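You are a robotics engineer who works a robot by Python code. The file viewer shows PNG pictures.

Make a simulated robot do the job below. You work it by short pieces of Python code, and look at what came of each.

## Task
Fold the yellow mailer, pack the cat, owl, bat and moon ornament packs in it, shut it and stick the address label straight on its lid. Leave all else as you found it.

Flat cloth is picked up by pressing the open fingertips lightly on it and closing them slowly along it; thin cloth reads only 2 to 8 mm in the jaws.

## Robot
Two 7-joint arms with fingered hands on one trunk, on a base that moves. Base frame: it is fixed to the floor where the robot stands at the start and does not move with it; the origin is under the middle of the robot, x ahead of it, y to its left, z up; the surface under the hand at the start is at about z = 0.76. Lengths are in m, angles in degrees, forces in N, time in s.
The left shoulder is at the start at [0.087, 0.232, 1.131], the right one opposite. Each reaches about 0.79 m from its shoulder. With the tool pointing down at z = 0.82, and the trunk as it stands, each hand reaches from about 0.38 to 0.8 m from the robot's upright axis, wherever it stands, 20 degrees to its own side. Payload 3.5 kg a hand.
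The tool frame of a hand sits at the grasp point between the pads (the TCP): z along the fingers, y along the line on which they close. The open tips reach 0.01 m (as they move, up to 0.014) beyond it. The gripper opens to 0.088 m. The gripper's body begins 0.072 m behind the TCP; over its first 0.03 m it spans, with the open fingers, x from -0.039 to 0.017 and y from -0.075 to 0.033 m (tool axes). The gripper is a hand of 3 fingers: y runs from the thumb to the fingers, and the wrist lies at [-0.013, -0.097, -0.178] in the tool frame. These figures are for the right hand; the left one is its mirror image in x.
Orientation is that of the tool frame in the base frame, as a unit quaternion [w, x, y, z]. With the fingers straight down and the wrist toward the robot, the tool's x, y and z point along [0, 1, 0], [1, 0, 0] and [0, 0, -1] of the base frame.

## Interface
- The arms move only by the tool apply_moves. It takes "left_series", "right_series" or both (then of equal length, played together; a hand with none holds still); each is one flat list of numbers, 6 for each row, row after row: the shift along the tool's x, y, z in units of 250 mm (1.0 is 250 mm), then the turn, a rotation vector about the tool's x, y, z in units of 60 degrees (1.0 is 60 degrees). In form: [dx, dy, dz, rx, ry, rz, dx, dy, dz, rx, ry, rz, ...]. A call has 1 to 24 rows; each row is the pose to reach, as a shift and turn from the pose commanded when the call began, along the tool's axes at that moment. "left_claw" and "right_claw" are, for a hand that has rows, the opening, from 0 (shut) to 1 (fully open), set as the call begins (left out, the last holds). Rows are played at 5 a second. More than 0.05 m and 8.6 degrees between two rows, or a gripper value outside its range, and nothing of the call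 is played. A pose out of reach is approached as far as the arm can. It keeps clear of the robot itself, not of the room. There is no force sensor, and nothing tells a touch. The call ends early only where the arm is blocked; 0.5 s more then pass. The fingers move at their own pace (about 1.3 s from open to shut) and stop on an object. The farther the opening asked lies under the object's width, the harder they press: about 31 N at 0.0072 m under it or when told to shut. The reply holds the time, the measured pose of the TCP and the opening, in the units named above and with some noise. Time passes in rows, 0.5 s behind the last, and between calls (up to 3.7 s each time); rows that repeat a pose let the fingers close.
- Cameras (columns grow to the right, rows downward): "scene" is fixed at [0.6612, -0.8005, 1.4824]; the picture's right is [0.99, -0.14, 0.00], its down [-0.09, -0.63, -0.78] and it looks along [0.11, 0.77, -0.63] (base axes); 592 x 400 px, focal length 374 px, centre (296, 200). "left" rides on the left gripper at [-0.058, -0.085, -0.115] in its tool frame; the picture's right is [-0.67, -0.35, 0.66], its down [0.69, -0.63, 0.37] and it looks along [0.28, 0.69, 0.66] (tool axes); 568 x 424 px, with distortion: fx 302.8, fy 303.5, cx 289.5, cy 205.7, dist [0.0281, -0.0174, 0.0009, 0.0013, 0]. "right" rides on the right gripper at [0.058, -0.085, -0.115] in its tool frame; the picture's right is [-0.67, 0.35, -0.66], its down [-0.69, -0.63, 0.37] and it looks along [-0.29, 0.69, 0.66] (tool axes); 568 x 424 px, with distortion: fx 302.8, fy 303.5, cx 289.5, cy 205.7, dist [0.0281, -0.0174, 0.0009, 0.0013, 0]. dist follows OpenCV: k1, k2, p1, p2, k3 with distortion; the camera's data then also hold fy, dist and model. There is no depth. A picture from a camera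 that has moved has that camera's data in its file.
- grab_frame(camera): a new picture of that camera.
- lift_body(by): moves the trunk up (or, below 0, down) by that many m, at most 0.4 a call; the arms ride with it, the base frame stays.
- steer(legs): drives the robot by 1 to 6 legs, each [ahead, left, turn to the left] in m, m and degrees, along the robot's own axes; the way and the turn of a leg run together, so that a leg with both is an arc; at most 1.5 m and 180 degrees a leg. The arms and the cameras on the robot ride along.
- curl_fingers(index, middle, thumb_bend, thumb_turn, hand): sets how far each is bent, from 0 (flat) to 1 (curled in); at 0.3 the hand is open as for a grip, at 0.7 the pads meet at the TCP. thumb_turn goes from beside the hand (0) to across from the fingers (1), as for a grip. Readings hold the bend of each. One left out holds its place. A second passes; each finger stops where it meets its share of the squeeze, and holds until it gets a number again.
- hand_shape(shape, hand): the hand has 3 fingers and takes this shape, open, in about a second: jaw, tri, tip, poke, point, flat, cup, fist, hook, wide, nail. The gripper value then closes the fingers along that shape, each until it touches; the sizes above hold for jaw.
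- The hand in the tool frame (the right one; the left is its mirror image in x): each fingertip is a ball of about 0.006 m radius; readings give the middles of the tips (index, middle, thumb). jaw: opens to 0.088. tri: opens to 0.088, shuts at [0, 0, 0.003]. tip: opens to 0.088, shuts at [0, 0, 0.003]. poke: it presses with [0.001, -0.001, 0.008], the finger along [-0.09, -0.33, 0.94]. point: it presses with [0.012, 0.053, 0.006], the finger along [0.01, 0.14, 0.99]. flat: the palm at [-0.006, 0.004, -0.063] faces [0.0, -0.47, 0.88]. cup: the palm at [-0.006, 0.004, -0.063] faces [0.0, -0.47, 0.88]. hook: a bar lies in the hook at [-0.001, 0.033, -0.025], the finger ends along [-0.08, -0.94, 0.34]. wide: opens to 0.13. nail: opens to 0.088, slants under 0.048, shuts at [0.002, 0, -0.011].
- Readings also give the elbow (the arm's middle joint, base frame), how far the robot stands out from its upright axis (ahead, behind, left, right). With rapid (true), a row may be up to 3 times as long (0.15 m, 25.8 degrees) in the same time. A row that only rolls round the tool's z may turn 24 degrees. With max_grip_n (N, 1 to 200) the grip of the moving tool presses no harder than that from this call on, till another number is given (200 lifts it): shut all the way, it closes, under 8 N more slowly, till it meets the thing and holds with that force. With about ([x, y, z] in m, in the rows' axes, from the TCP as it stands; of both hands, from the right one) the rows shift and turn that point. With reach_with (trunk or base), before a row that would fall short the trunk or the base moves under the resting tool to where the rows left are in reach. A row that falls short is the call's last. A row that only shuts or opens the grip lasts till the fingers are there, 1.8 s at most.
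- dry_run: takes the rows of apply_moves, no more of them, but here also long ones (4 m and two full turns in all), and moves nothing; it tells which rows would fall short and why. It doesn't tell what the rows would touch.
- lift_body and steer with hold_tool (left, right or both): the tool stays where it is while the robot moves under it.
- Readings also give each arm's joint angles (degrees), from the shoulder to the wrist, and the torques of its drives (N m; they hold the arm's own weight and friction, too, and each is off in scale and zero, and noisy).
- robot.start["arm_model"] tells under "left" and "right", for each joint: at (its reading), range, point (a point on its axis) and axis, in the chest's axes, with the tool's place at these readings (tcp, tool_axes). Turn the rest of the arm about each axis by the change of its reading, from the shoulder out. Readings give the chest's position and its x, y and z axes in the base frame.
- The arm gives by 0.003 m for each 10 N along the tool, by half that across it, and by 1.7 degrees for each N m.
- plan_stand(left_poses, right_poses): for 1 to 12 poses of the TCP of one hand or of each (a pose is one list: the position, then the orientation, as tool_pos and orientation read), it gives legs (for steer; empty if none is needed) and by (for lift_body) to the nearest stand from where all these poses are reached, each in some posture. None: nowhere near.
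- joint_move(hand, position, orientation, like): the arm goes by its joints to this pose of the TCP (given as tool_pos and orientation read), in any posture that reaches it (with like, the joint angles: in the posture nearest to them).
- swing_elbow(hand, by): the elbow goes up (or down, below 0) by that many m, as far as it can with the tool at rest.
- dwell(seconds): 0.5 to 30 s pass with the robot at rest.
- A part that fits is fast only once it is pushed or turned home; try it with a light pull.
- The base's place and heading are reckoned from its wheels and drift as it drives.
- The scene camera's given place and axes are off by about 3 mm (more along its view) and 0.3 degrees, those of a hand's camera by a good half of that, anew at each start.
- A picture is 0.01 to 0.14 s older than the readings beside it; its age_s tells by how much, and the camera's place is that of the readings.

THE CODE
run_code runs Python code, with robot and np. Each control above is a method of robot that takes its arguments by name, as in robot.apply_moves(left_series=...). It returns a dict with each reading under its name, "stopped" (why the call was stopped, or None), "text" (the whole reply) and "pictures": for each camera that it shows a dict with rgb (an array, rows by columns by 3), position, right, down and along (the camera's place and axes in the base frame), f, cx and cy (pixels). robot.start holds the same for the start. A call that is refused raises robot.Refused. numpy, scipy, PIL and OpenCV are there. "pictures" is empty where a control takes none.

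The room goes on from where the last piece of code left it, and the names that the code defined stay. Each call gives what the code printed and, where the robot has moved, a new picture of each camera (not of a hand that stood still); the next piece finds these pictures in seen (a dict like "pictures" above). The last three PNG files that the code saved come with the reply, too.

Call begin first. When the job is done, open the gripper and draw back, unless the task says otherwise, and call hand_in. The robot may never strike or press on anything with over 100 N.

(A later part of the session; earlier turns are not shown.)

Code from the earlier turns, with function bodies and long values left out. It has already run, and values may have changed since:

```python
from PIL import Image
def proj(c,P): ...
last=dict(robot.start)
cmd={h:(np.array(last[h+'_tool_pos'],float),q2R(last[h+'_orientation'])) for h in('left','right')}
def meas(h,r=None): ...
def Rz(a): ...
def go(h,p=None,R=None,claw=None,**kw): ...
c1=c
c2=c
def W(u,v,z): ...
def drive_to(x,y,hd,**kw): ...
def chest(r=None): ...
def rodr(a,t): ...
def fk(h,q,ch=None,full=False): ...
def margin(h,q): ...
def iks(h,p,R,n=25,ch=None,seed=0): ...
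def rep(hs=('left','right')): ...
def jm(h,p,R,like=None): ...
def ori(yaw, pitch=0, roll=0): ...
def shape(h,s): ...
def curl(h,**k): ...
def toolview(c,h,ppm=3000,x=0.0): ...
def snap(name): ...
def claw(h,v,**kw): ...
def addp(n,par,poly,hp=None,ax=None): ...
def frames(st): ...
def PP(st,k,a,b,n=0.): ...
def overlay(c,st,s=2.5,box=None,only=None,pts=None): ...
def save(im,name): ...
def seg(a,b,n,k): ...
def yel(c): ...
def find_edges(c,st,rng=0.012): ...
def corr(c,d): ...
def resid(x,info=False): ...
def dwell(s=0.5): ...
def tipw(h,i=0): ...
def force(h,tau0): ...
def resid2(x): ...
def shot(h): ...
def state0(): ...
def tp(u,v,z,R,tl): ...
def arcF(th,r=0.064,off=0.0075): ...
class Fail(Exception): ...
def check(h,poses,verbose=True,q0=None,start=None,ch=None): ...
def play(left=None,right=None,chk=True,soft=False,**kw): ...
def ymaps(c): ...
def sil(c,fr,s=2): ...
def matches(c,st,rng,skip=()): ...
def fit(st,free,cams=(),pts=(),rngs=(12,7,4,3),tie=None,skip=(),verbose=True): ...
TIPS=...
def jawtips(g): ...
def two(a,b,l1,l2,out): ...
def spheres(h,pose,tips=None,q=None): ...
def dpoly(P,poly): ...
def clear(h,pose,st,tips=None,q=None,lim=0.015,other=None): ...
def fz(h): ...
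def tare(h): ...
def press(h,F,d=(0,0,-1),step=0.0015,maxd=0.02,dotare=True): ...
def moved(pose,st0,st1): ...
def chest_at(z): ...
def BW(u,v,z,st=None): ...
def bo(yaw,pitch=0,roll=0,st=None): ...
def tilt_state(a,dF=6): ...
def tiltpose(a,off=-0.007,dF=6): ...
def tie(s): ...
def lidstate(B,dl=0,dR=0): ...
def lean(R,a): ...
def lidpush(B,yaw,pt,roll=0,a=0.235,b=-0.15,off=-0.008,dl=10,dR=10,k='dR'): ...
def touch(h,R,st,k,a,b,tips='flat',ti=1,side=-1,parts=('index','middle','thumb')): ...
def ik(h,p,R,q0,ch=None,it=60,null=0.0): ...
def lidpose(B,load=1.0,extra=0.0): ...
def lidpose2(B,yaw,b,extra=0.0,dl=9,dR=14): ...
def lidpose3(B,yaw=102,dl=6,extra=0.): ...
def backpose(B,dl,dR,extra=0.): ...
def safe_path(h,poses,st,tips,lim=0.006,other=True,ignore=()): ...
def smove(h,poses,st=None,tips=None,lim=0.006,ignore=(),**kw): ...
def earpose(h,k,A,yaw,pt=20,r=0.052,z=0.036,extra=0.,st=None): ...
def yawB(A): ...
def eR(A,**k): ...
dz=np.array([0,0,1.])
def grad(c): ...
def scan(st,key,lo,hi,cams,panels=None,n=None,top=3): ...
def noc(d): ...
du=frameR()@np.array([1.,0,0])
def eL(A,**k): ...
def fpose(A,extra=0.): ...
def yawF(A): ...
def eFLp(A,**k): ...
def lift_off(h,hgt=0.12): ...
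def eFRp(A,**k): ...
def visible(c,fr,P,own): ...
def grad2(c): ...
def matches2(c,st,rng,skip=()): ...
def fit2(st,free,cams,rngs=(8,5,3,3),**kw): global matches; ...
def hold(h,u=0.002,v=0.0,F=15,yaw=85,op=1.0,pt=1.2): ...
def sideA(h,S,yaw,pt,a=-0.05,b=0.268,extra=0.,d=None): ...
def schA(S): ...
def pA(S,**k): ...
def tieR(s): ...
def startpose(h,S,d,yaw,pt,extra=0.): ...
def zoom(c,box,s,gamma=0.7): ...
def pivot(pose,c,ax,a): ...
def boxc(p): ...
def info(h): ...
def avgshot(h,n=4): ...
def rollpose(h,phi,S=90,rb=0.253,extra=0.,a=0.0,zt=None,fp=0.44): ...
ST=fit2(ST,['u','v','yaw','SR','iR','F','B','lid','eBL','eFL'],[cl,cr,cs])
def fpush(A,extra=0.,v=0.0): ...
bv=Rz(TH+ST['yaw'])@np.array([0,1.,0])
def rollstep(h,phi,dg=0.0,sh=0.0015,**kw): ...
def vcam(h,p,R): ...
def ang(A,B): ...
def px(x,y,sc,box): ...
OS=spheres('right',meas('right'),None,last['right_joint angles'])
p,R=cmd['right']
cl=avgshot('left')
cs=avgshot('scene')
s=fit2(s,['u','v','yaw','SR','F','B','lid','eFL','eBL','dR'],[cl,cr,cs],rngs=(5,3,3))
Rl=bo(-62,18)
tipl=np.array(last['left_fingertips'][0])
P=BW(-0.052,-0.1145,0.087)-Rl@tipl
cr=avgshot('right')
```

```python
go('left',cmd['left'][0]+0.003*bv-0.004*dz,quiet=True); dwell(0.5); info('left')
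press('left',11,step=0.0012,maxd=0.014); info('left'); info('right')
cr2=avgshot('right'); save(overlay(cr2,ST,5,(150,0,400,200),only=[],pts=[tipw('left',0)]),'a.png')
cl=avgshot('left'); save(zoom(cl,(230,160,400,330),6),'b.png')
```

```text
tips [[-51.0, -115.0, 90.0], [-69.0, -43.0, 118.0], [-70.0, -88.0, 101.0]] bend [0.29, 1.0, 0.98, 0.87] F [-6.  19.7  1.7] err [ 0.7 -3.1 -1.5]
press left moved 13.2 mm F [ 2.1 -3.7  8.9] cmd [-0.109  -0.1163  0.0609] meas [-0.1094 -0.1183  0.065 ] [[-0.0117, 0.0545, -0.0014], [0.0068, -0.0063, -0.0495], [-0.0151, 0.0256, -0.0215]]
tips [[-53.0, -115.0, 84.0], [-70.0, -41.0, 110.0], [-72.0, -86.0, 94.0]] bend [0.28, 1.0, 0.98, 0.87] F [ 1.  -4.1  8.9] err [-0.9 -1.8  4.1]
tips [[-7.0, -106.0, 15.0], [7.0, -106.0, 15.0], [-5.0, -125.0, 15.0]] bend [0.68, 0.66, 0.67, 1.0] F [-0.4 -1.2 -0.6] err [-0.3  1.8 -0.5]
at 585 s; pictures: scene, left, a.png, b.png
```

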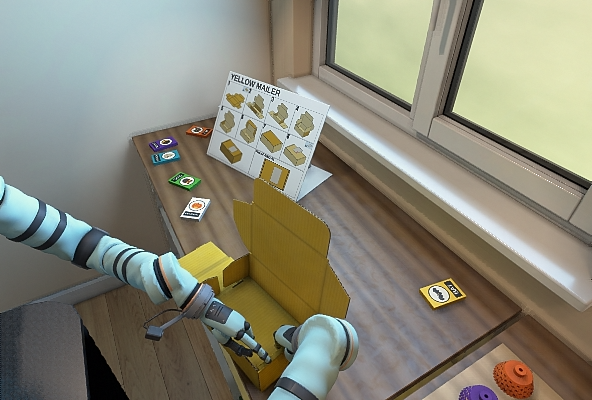

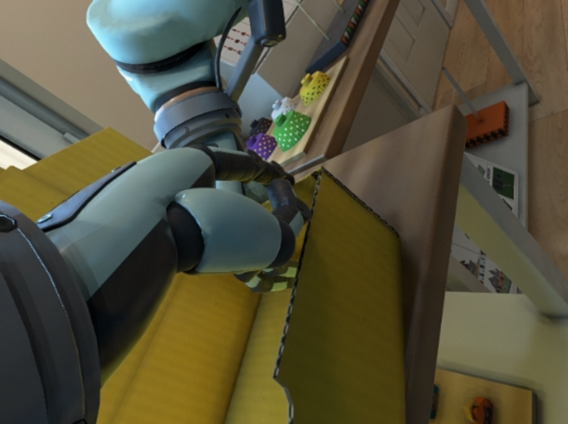

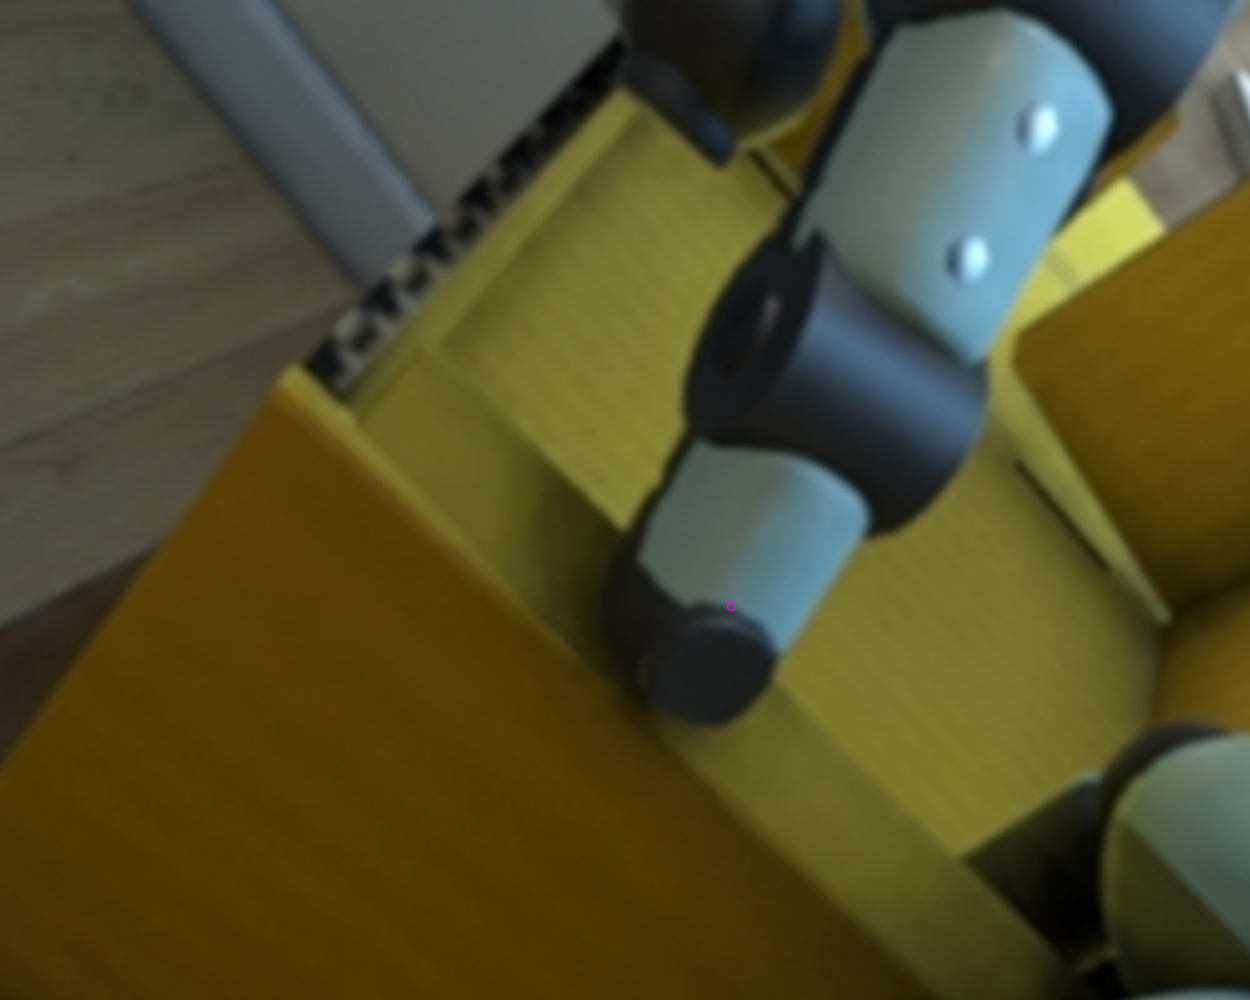

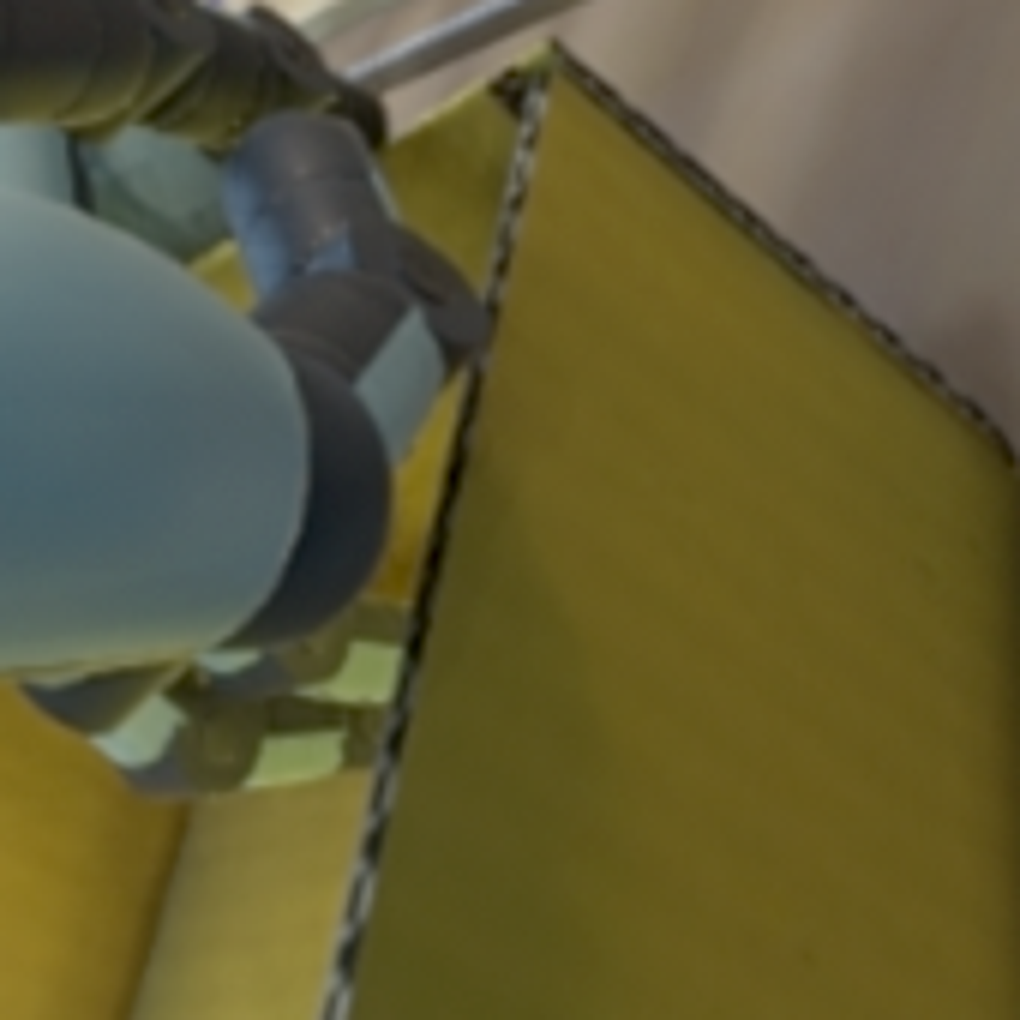

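```python
import os,glob,time
for fn in sorted(glob.glob('*.png'),key=os.path.getmtime): print(fn,Image.open(fn).size,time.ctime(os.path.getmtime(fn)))
print(os.getcwd(), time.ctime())
cc=W(0.14,0.48,0.13)
for k,v in list(globals().items()):
    if isinstance(v,dict) and 'rgb' in v:
        print(k,v.get('hand'),np.round(np.linalg.norm(np.array(v['position'])-cc),2),proj(v,cc).round(0))
```

```text
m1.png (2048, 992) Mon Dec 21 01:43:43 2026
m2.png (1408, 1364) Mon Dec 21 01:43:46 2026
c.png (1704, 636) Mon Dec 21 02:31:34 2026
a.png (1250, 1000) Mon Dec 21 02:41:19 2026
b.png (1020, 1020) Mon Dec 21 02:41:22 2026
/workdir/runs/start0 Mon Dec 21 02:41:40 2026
v None 0.58 [[318. -99.]]
S0 None 1.17 [[248. 143.]]
R0 None 0.37 [[-30. -40.]]
L0 None 0.58 [[318. -99.]]
c left 0.54 [[   303090. -62242014.]]
c1 None 0.41 [[244. 115.]]
c2 None 0.37 [[171. 245.]]
c3 None 0.5 [[ 3.0309e+05 -7.6000e+01]]
c4 None 0.47 [[541. -54.]]
c5 None 0.74 [[-10000. -10000.]]
r right 0.75 [[577. 109.]]
S1 scene 1.17 [[248. 143.]]
cs scene 1.18 [[246. 142.]]
cs2 scene 1.18 [[246. 142.]]
cl left 0.67 [[ 303090. -429139.]]
cr right 0.75 [[546.  81.]]
cr2 right 0.75 [[546.  81.]]
cl2 left 0.54 [[-10000. -10000.]]
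cl1 left 0.5 [[-10000. -10000.]]
cl3 left 0.54 [[-10000. -10000.]]
cr3 right 0.76 [[565. 113.]]
l left 0.58 [[3.0309e+05 2.3000e+02]]
cl4 left 0.54 [[-10000. -10000.]]
at 585 s; pictures: none, as the robot has not moved
```

```python
save(np.hstack([zoom(c1,(100,0,420,260),2.7),zoom(c2,(20,110,340,370),2.7)]),'a.png')
```

```text
at 585 s; pictures: a.png
```

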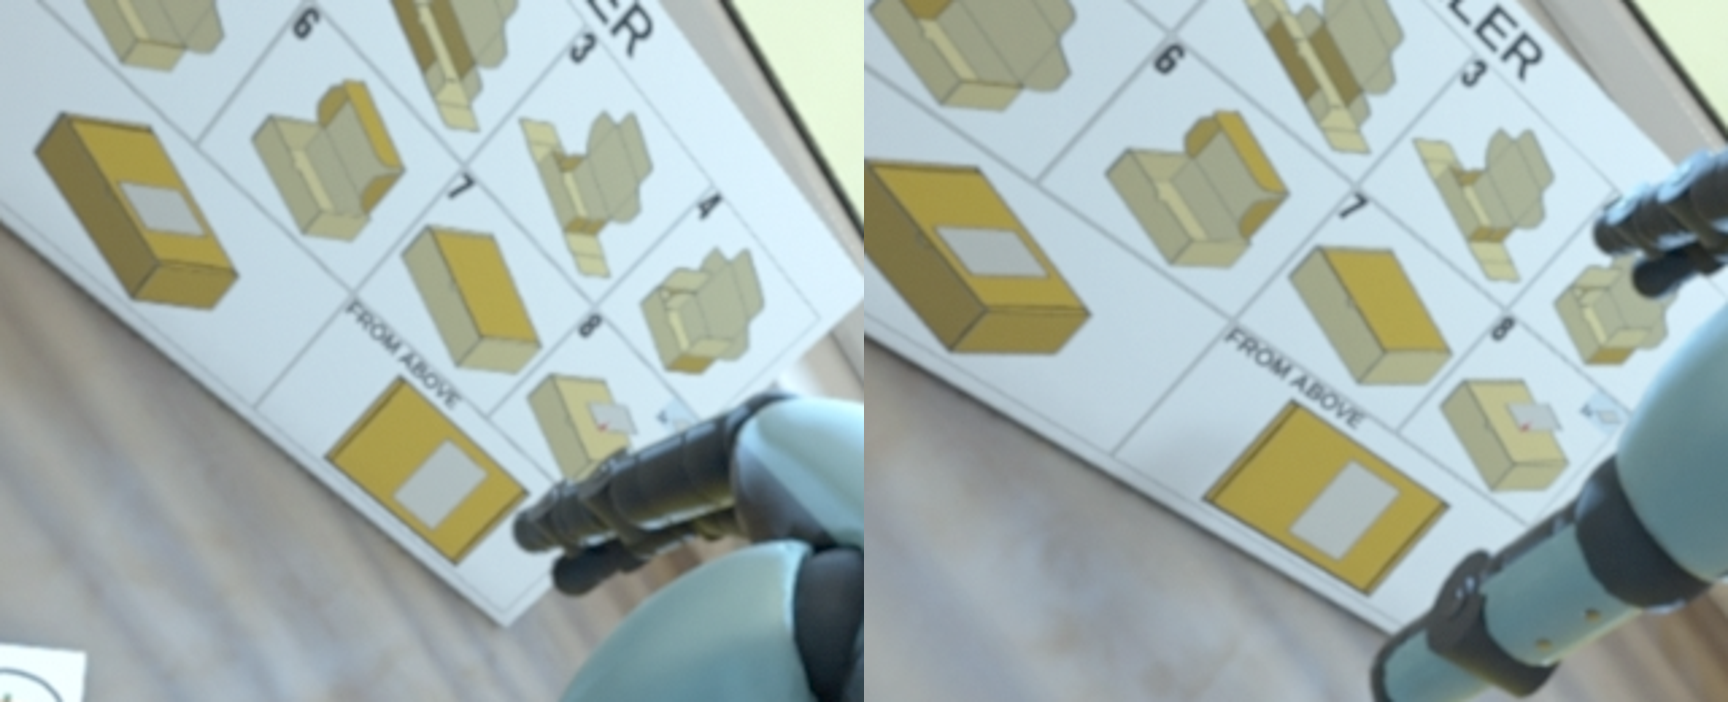

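```python
p,R=cmd['left']
go('left',p+0.008*dz,quiet=True,chk=False); go('left',p+0.008*dz+0.004*bv,quiet=True,chk=False); dwell(0.5); info('left')
ims=[zoom(avgshot('right',3),(200,60,350,180),6)]
tare('left')
for i in range(12):
    go('left',cmd['left'][0]-0.0015*dz,quiet=True,chk=False); f_=fz('left'); print(i,end=' '); info('left')
    if f_[2]>18: break
ims.append(zoom(avgshot('right',3),(200,60,350,180),6)); save(np.hstack(ims),'a.png'); info('right')
```

```text
tips [[-52.0, -108.0, 85.0], [-69.0, -38.0, 115.0], [-70.0, -82.0, 98.0]] bend [0.31, 1.0, 0.98, 0.87] F [-0.3 -1.9  2.4] err [ 0.2 -1.7  1. ]
0 tips [[-53.0, -109.0, 85.0], [-70.0, -38.0, 114.0], [-71.0, -82.0, 97.0]] bend [0.29, 1.0, 0.98, 0.87] F [-0.3  1.5  0.4] err [-1.1 -1.7  1.3]
1 tips [[-54.0, -110.0, 84.0], [-71.0, -38.0, 112.0], [-72.0, -83.0, 96.0]] bend [0.29, 1.0, 0.98, 0.87] F [ 0.7 -0.7  0.6] err [-2.1 -2.3  1.4]
2 tips [[-53.0, -111.0, 84.0], [-70.0, -38.0, 111.0], [-71.0, -83.0, 95.0]] bend [0.28, 1.0, 0.98, 0.87] F [ 1.  -1.   1.7] err [-1.  -2.1  2.1]
3 tips [[-53.0, -112.0, 83.0], [-70.0, -37.0, 110.0], [-72.0, -82.0, 94.0]] bend [0.27, 1.0, 0.98, 0.87] F [ 2.1 -2.6  2.7] err [-1.2 -1.4  2.2]
4 tips [[-53.0, -112.0, 83.0], [-71.0, -37.0, 110.0], [-72.0, -82.0, 93.0]] bend [0.27, 1.0, 0.98, 0.87] F [ 1.2 -1.5  5.6] err [-1.6 -1.5  3.3]
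5 tips [[-54.0, -112.0, 83.0], [-72.0, -37.0, 110.0], [-73.0, -82.0, 94.0]] bend [0.27, 1.0, 0.98, 0.87] F [ 0.6 -2.   7.2] err [-2.8 -2.   5.1]
6 tips [[-52.0, -112.0, 81.0], [-70.0, -37.0, 108.0], [-71.0, -82.0, 92.0]] bend [0.28, 1.0, 0.98, 0.87] F [-0.  -2.1  9. ] err [-0.5 -1.8  4.5]
7 tips [[-54.0, -110.0, 83.0], [-72.0, -37.0, 107.0], [-73.0, -82.0, 91.0]] bend [0.27, 1.0, 0.98, 0.87] F [ 0.8 -3.4  9.5] err [-2.5 -2.   5.7]
8 tips [[-53.0, -112.0, 82.0], [-71.0, -37.0, 106.0], [-72.0, -82.0, 91.0]] bend [0.26, 1.0, 0.98, 0.87] F [ 0.4 -2.5 12.3] err [-1.4 -1.7  6.5]
9 tips [[-54.0, -112.0, 82.0], [-71.0, -37.0, 106.0], [-73.0, -83.0, 91.0]] bend [0.27, 1.0, 0.98, 0.87] F [ 0.9 -4.4 16.2] err [-2.  -2.5  7.7]
10 tips [[-54.0, -112.0, 82.0], [-72.0, -37.0, 105.0], [-73.0, -82.0, 90.0]] bend [0.27, 1.0, 0.98, 0.87] F [ 0.7 -1.9 18.5] err [-2.7 -2.5  8.8]
tips [[-7.0, -106.0, 15.0], [7.0, -106.0, 14.0], [-5.0, -124.0, 16.0]] bend [0.67, 0.66, 0.66, 1.0] F [ 1.1  0.1 -2.6] err [-0.5  2.2 -0.7]
at 593 s; pictures: scene, left, a.png
```

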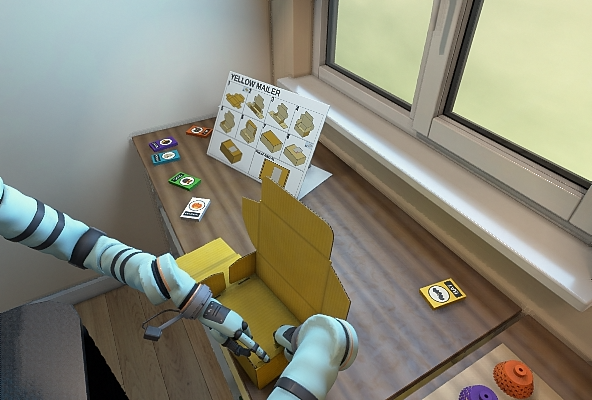

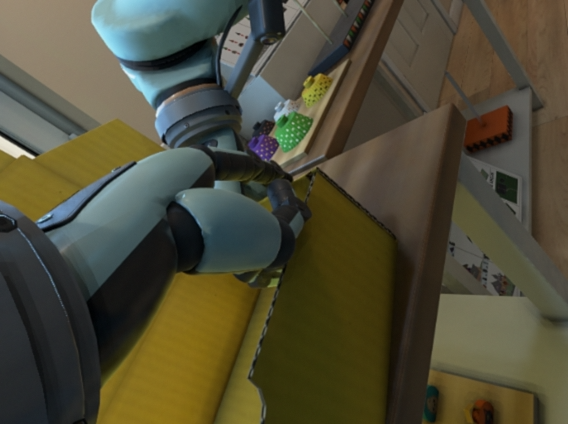

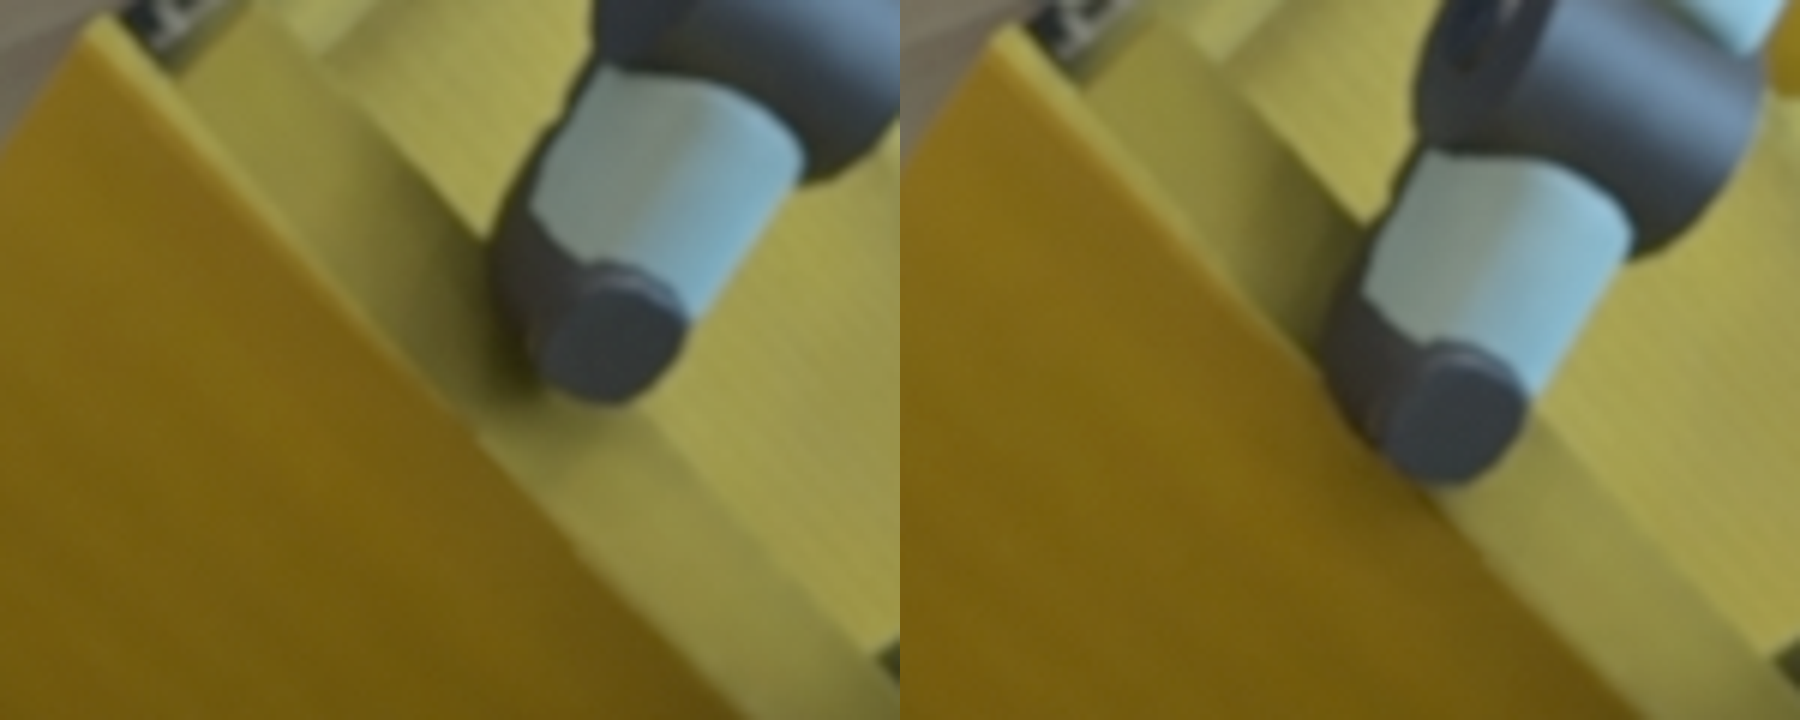

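```python
go('left',cmd['left'][0]+0.003*dz,quiet=True,chk=False); info('left')
for g in (0.012,0.016,0.022,0.03):
    play(right=[cmd['right']]*2,rc=g/0.088,quiet=True); print(last['right_finger_gap'],end=' ')
ca=avgshot('right',3)
p,R=cmd['left']; play(left=[(p+0.02*dz,R)],step=0.004,quiet=True); dwell(0.5)
cb=avgshot('right',3)
smove('left',[(p+0.045*dz+0.01*bv,R),(BW(-0.015,0.03,0.125),bo(-75,22))],tips='point',quiet=True)
cl=avgshot('left'); save(zoom(cl,(280,120,500,290),6),'a.png'); save(np.hstack([zoom(k,(170,40,380,220),4) for k in (ca,cb)]),'b.png')
```

```text
tips [[-54.0, -111.0, 82.0], [-71.0, -38.0, 107.0], [-73.0, -83.0, 92.0]] bend [0.28, 1.0, 0.98, 0.87] F [-0.2 -1.8 15.8] err [-2.  -2.9  7.4]
0.0117 0.0158 0.021 0.029
at 602 s; pictures: scene, right, left, a.png, b.png
```

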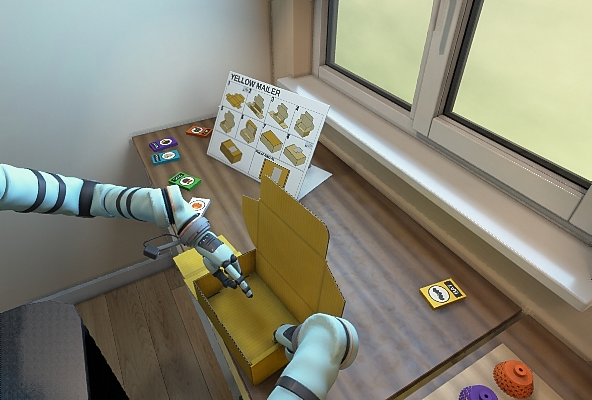

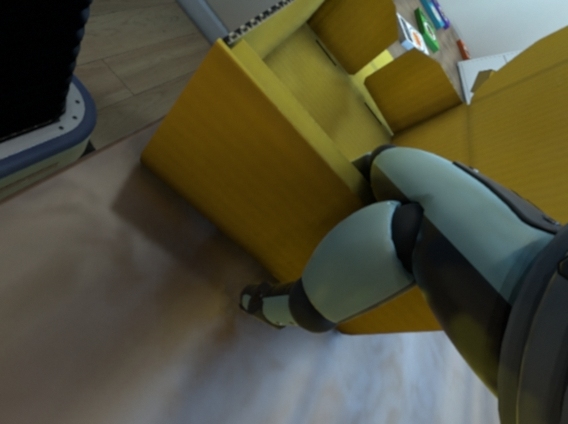

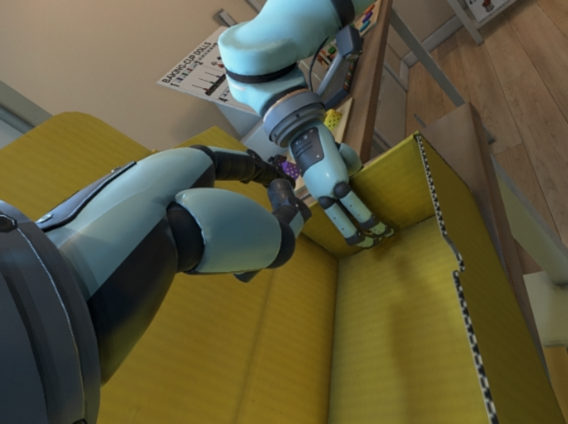

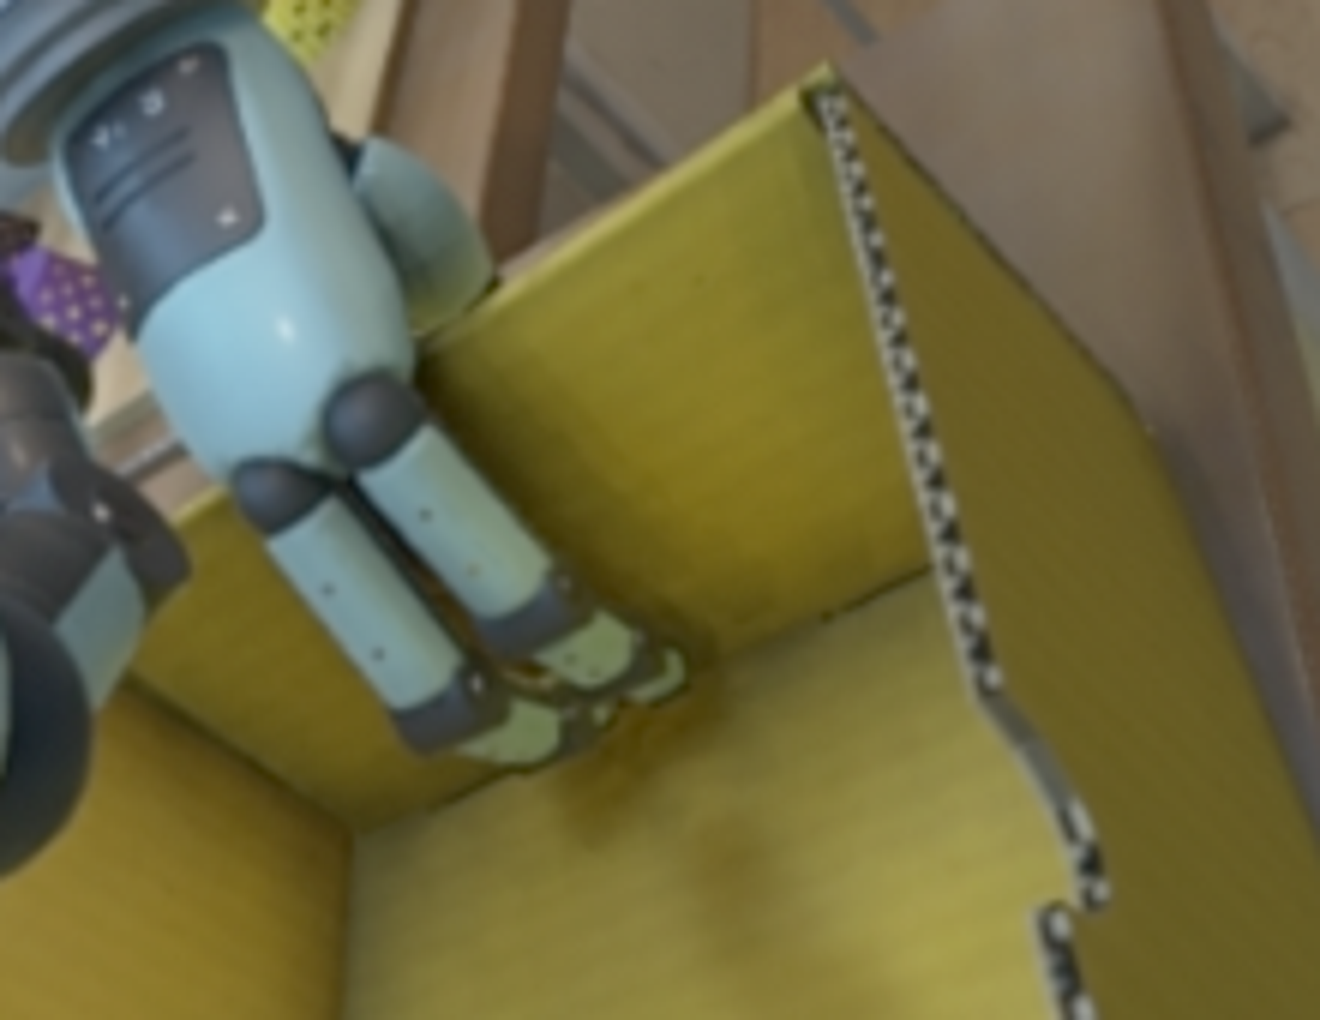

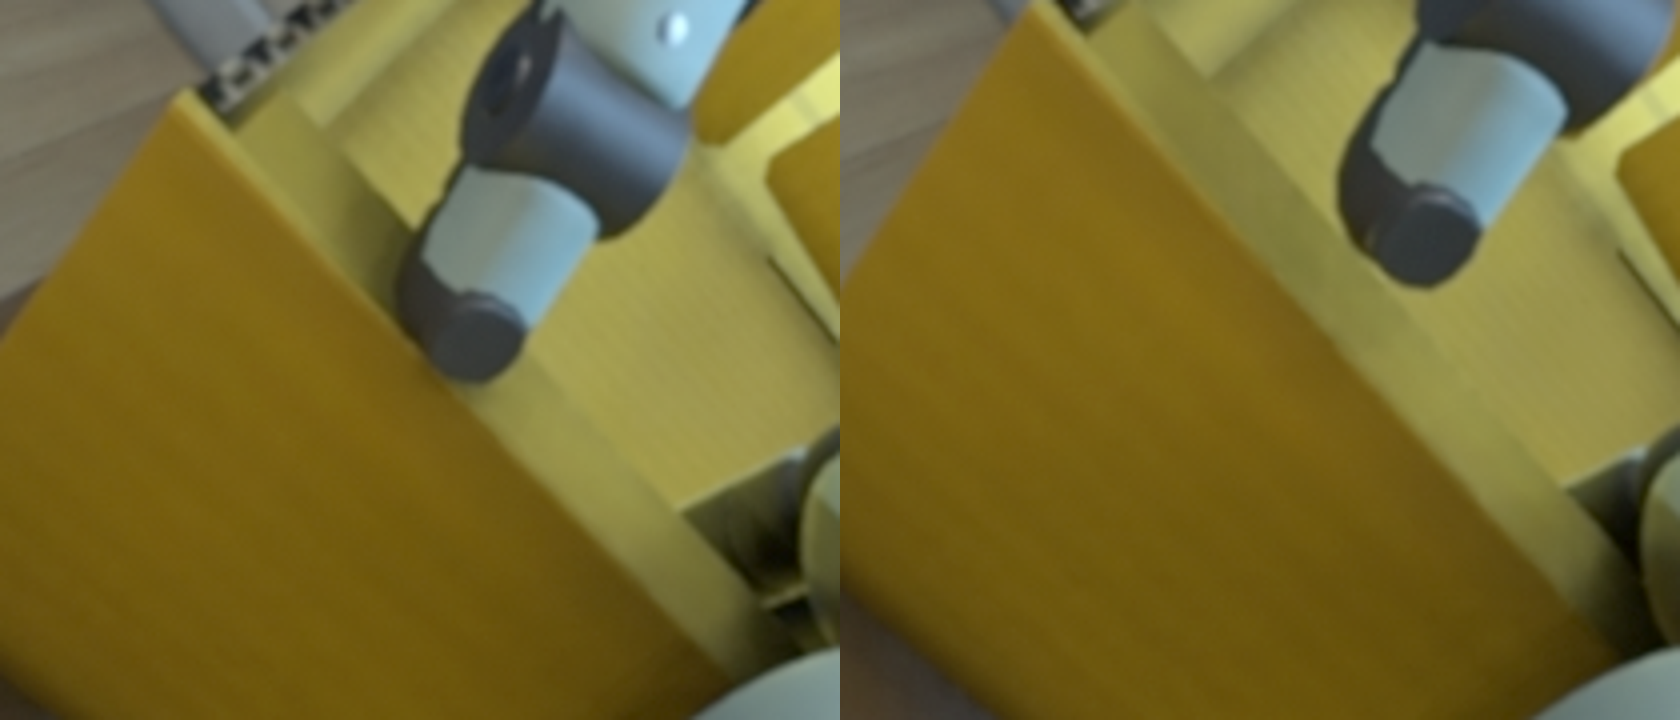

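```python
play(right=[cmd['right']]*3,rc=0.045/0.088,quiet=True,max_grip_n=30); dwell(0.5)
p,R=cmd['right']; play(right=[(p+0.004*bv+0.02*dz,R),(p+0.004*bv+0.085*dz,R)],step=0.01,quiet=True); dwell(1.0)
cl=avgshot('left'); cr=avgshot('right'); cs=avgshot('scene'); save(zoom(cl,(280,120,500,290),6),'a.png')
s=dict(ST,yaw=11,u=ST['u']+0.005,v=ST['v']+0.008,SR=90,pR=90,iR=90)
s=fit2(s,['u','v','yaw'],[cl,cr,cs],rngs=(14,10,6,4))
s=fit2(s,['u','v','yaw','SR','F','B','lid','eFL','eBL','dR'],[cl,cr,cs],rngs=(5,3,3))
save(np.hstack([overlay(cl,s,1.5),overlay(cr,s,1.5)]),'b.png')
```

```text
fit n=797 med 1.13 u=-57.9(0.1) v=-29.2(0.2) yaw=9.2(0.1)
fit n=779 med 0.86 u=-59.4(0.2) v=-28.2(0.2) yaw=8.9(0.1) SR=89.0(0.2) F=93.0(0.2) B=84.1(0.4) lid=-0.7(0.5) eFL=88.7(1.3) eBL=85.7(1.3) dR=9.2(0.9)
at 608 s; pictures: scene, right, a.png, b.png
```

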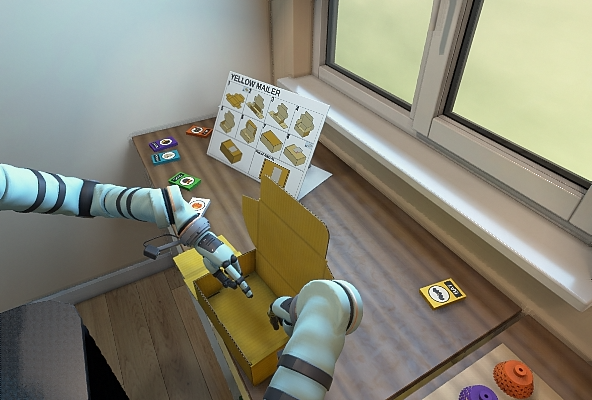

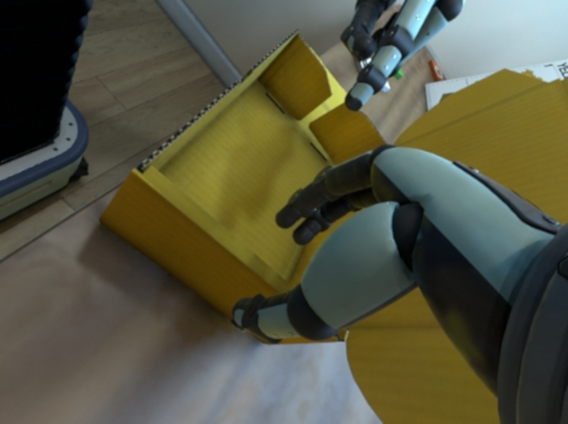

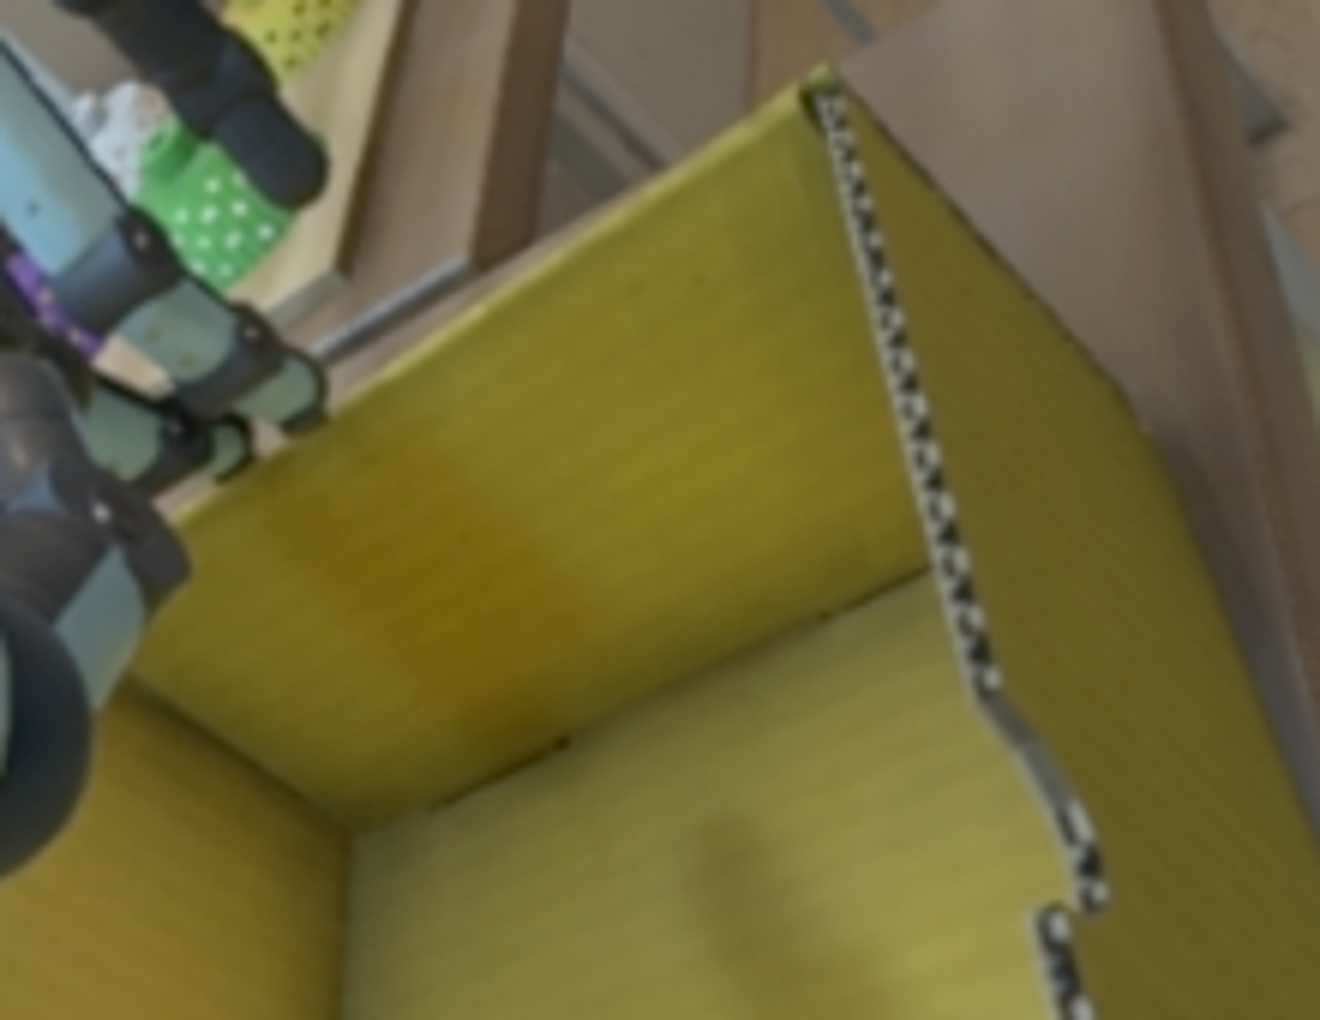

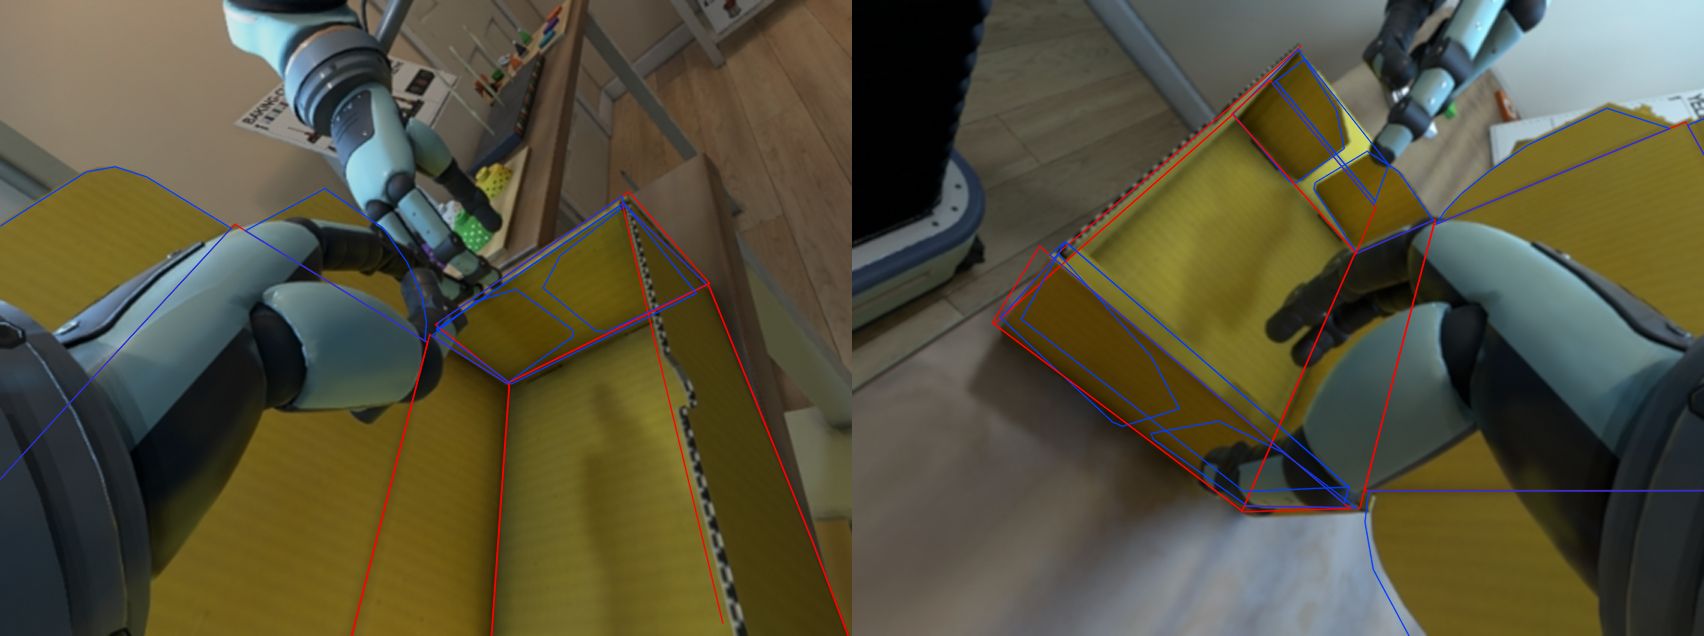

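```python
s['F']=90.5; s=fit2(s,['u','v','yaw','B','lid'],[cl,cr,cs],rngs=(5,3,3))
ST.update({k:s[k] for k in('u','v','yaw','lid','dR','B')}); ST.update(SR=90,pR=90,iR=90,F=90.5,eFR=90,eBR=90,eFL=86,eBL=85)
smove('left',[(BW(-0.06,0.12,0.20),bo(-70,20))],tips='point',quiet=True)
Rr=bo(88,0)
smove('right',[(BW(0.0,-0.1155,0.10),Rr),(BW(0.0,-0.1155,0.045),Rr)],tips=jawtips(0.045),quiet=True,lim=0.004)
play(right=[cmd['right']]*3,rc=0.0,quiet=True,max_grip_n=12); dwell(1.0); print(last['right_finger_gap']); info('right')
cl=avgshot('left'); cr=avgshot('right'); cs=avgshot('scene')
s=dict(ST,yaw=ST['yaw']+3,u=ST['u']-0.006)
s=fit2(s,['u','v','yaw'],[cl,cr,cs],rngs=(14,10,6,4,3))
save(np.hstack([overlay(cl,s,1.5),overlay(cr,s,1.5)]),'b.png')
```

```text
fit n=807 med 0.98 u=-57.9(0.1) v=-28.1(0.2) yaw=9.0(0.1) B=85.3(0.4) lid=-1.9(0.5)
0.0038
tips [[-5.0, -107.0, 39.0], [10.0, -106.0, 39.0], [0.0, -123.0, 40.0]] bend [0.68, 0.68, 0.68, 1.0] F [-0.2 -0.9 -0.8] err [-0.3  1.9 -2.1]
fit n=1041 med 0.85 u=-56.7(0.1) v=-26.5(0.1) yaw=9.3(0.0)
at 614 s; pictures: scene, right, left, b.png
```

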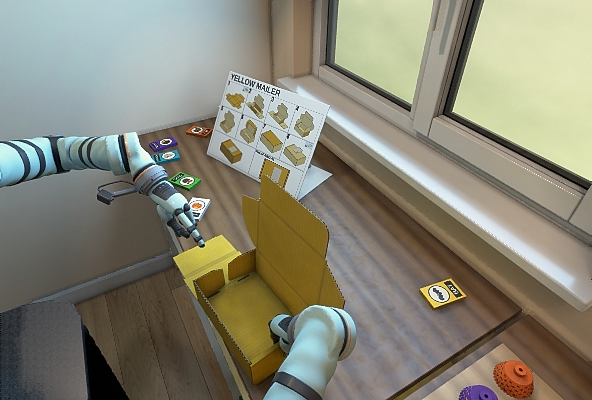

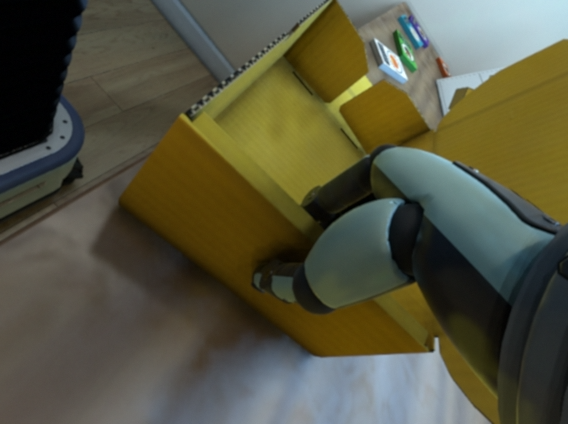

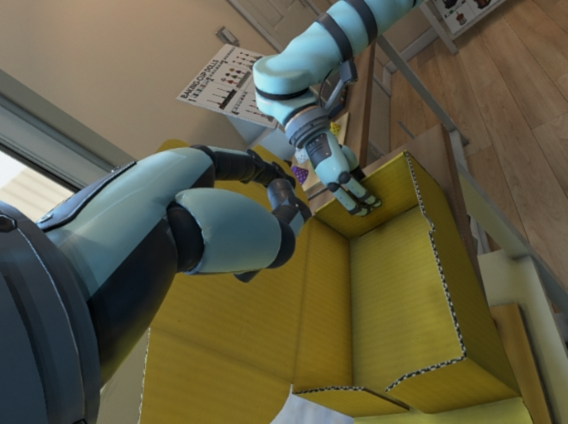

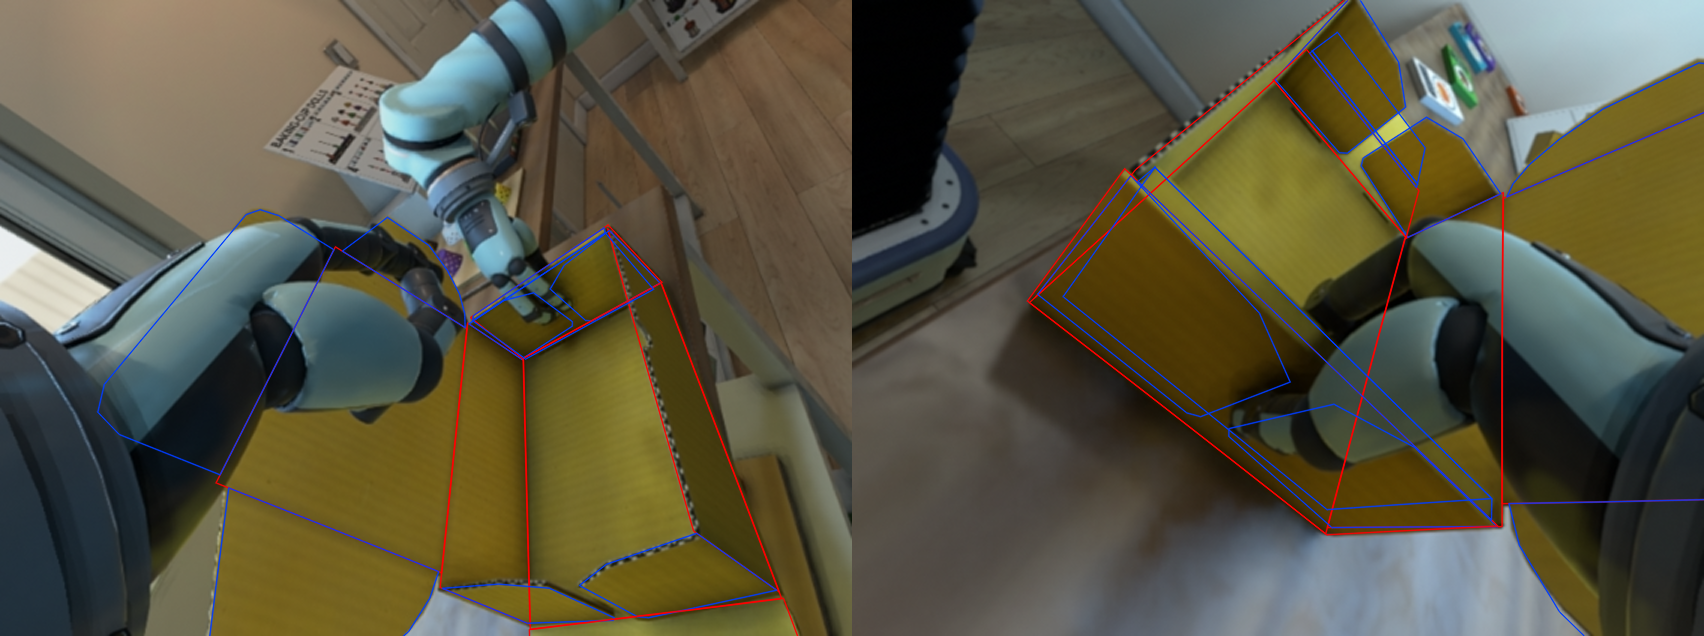

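```python
p,R=cmd['right']
play(right=[(p+0.002*du,Rz(6)@R)],step=0.002,dang=1.2,quiet=True); dwell(0.5)
play(right=[cmd['right']]*3,rc=0.045/0.088,quiet=True,max_grip_n=30); dwell(0.5)
p,R=cmd['right']; play(right=[(p+0.06*dz,R)],step=0.012,quiet=True)
cl=avgshot('left'); cr=avgshot('right'); cs=avgshot('scene')
s=dict(ST,yaw=15,u=-0.067,v=-0.028)
s=fit2(s,['u','v','yaw'],[cl,cr,cs],rngs=(14,10,6,4,3))
s=fit2(s,['u','v','yaw','F','B','lid','eFL','eBL','dR','dL'],[cl,cr,cs],rngs=(4,3,3))
save(np.hstack([overlay(cl,s,1.5),overlay(cr,s,1.5)]),'b.png')
ST.update({k:s[k] for k in('u','v','yaw','lid','dR','B','eFL','eBL')})
print(TIPS)
```

```text
fit n=1022 med 0.85 u=-57.9(0.1) v=-27.9(0.1) yaw=10.6(0.1)
fit n=1020 med 0.86 u=-58.0(0.1) v=-28.1(0.1) yaw=10.5(0.1) F=91.1(0.2) B=83.2(0.3) lid=0.7(0.5) eFL=84.2(0.3) eBL=85.2(0.3) dR=12.5(1.3) dL=1.4(0.7)
{'jaw': [[0.005, 0.049, 0.002], [-0.009, 0.05, 0.003], [0, -0.05, 0.001]], 'shut': [[0.005, 0.003, 0.003], [-0.009, 0.003, 0.003], [0, -0.005, 0.002]], 'flat': [[0.009, 0.078, -0.018], [-0.009, 0.09, -0.017], [0.033, 0.048, -0.04]], 'poke': [[0.002, 0.002, 0.003], [-0.008, -0.003, -0.038], [0.006, -0.002, -0.035]], 'point': [[0.0119, 0.052, 0.0], [-0.0081, -0.0052, -0.0478], [0.0153, 0.0254, -0.023]]}
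at 619 s; pictures: scene, right, b.png
```

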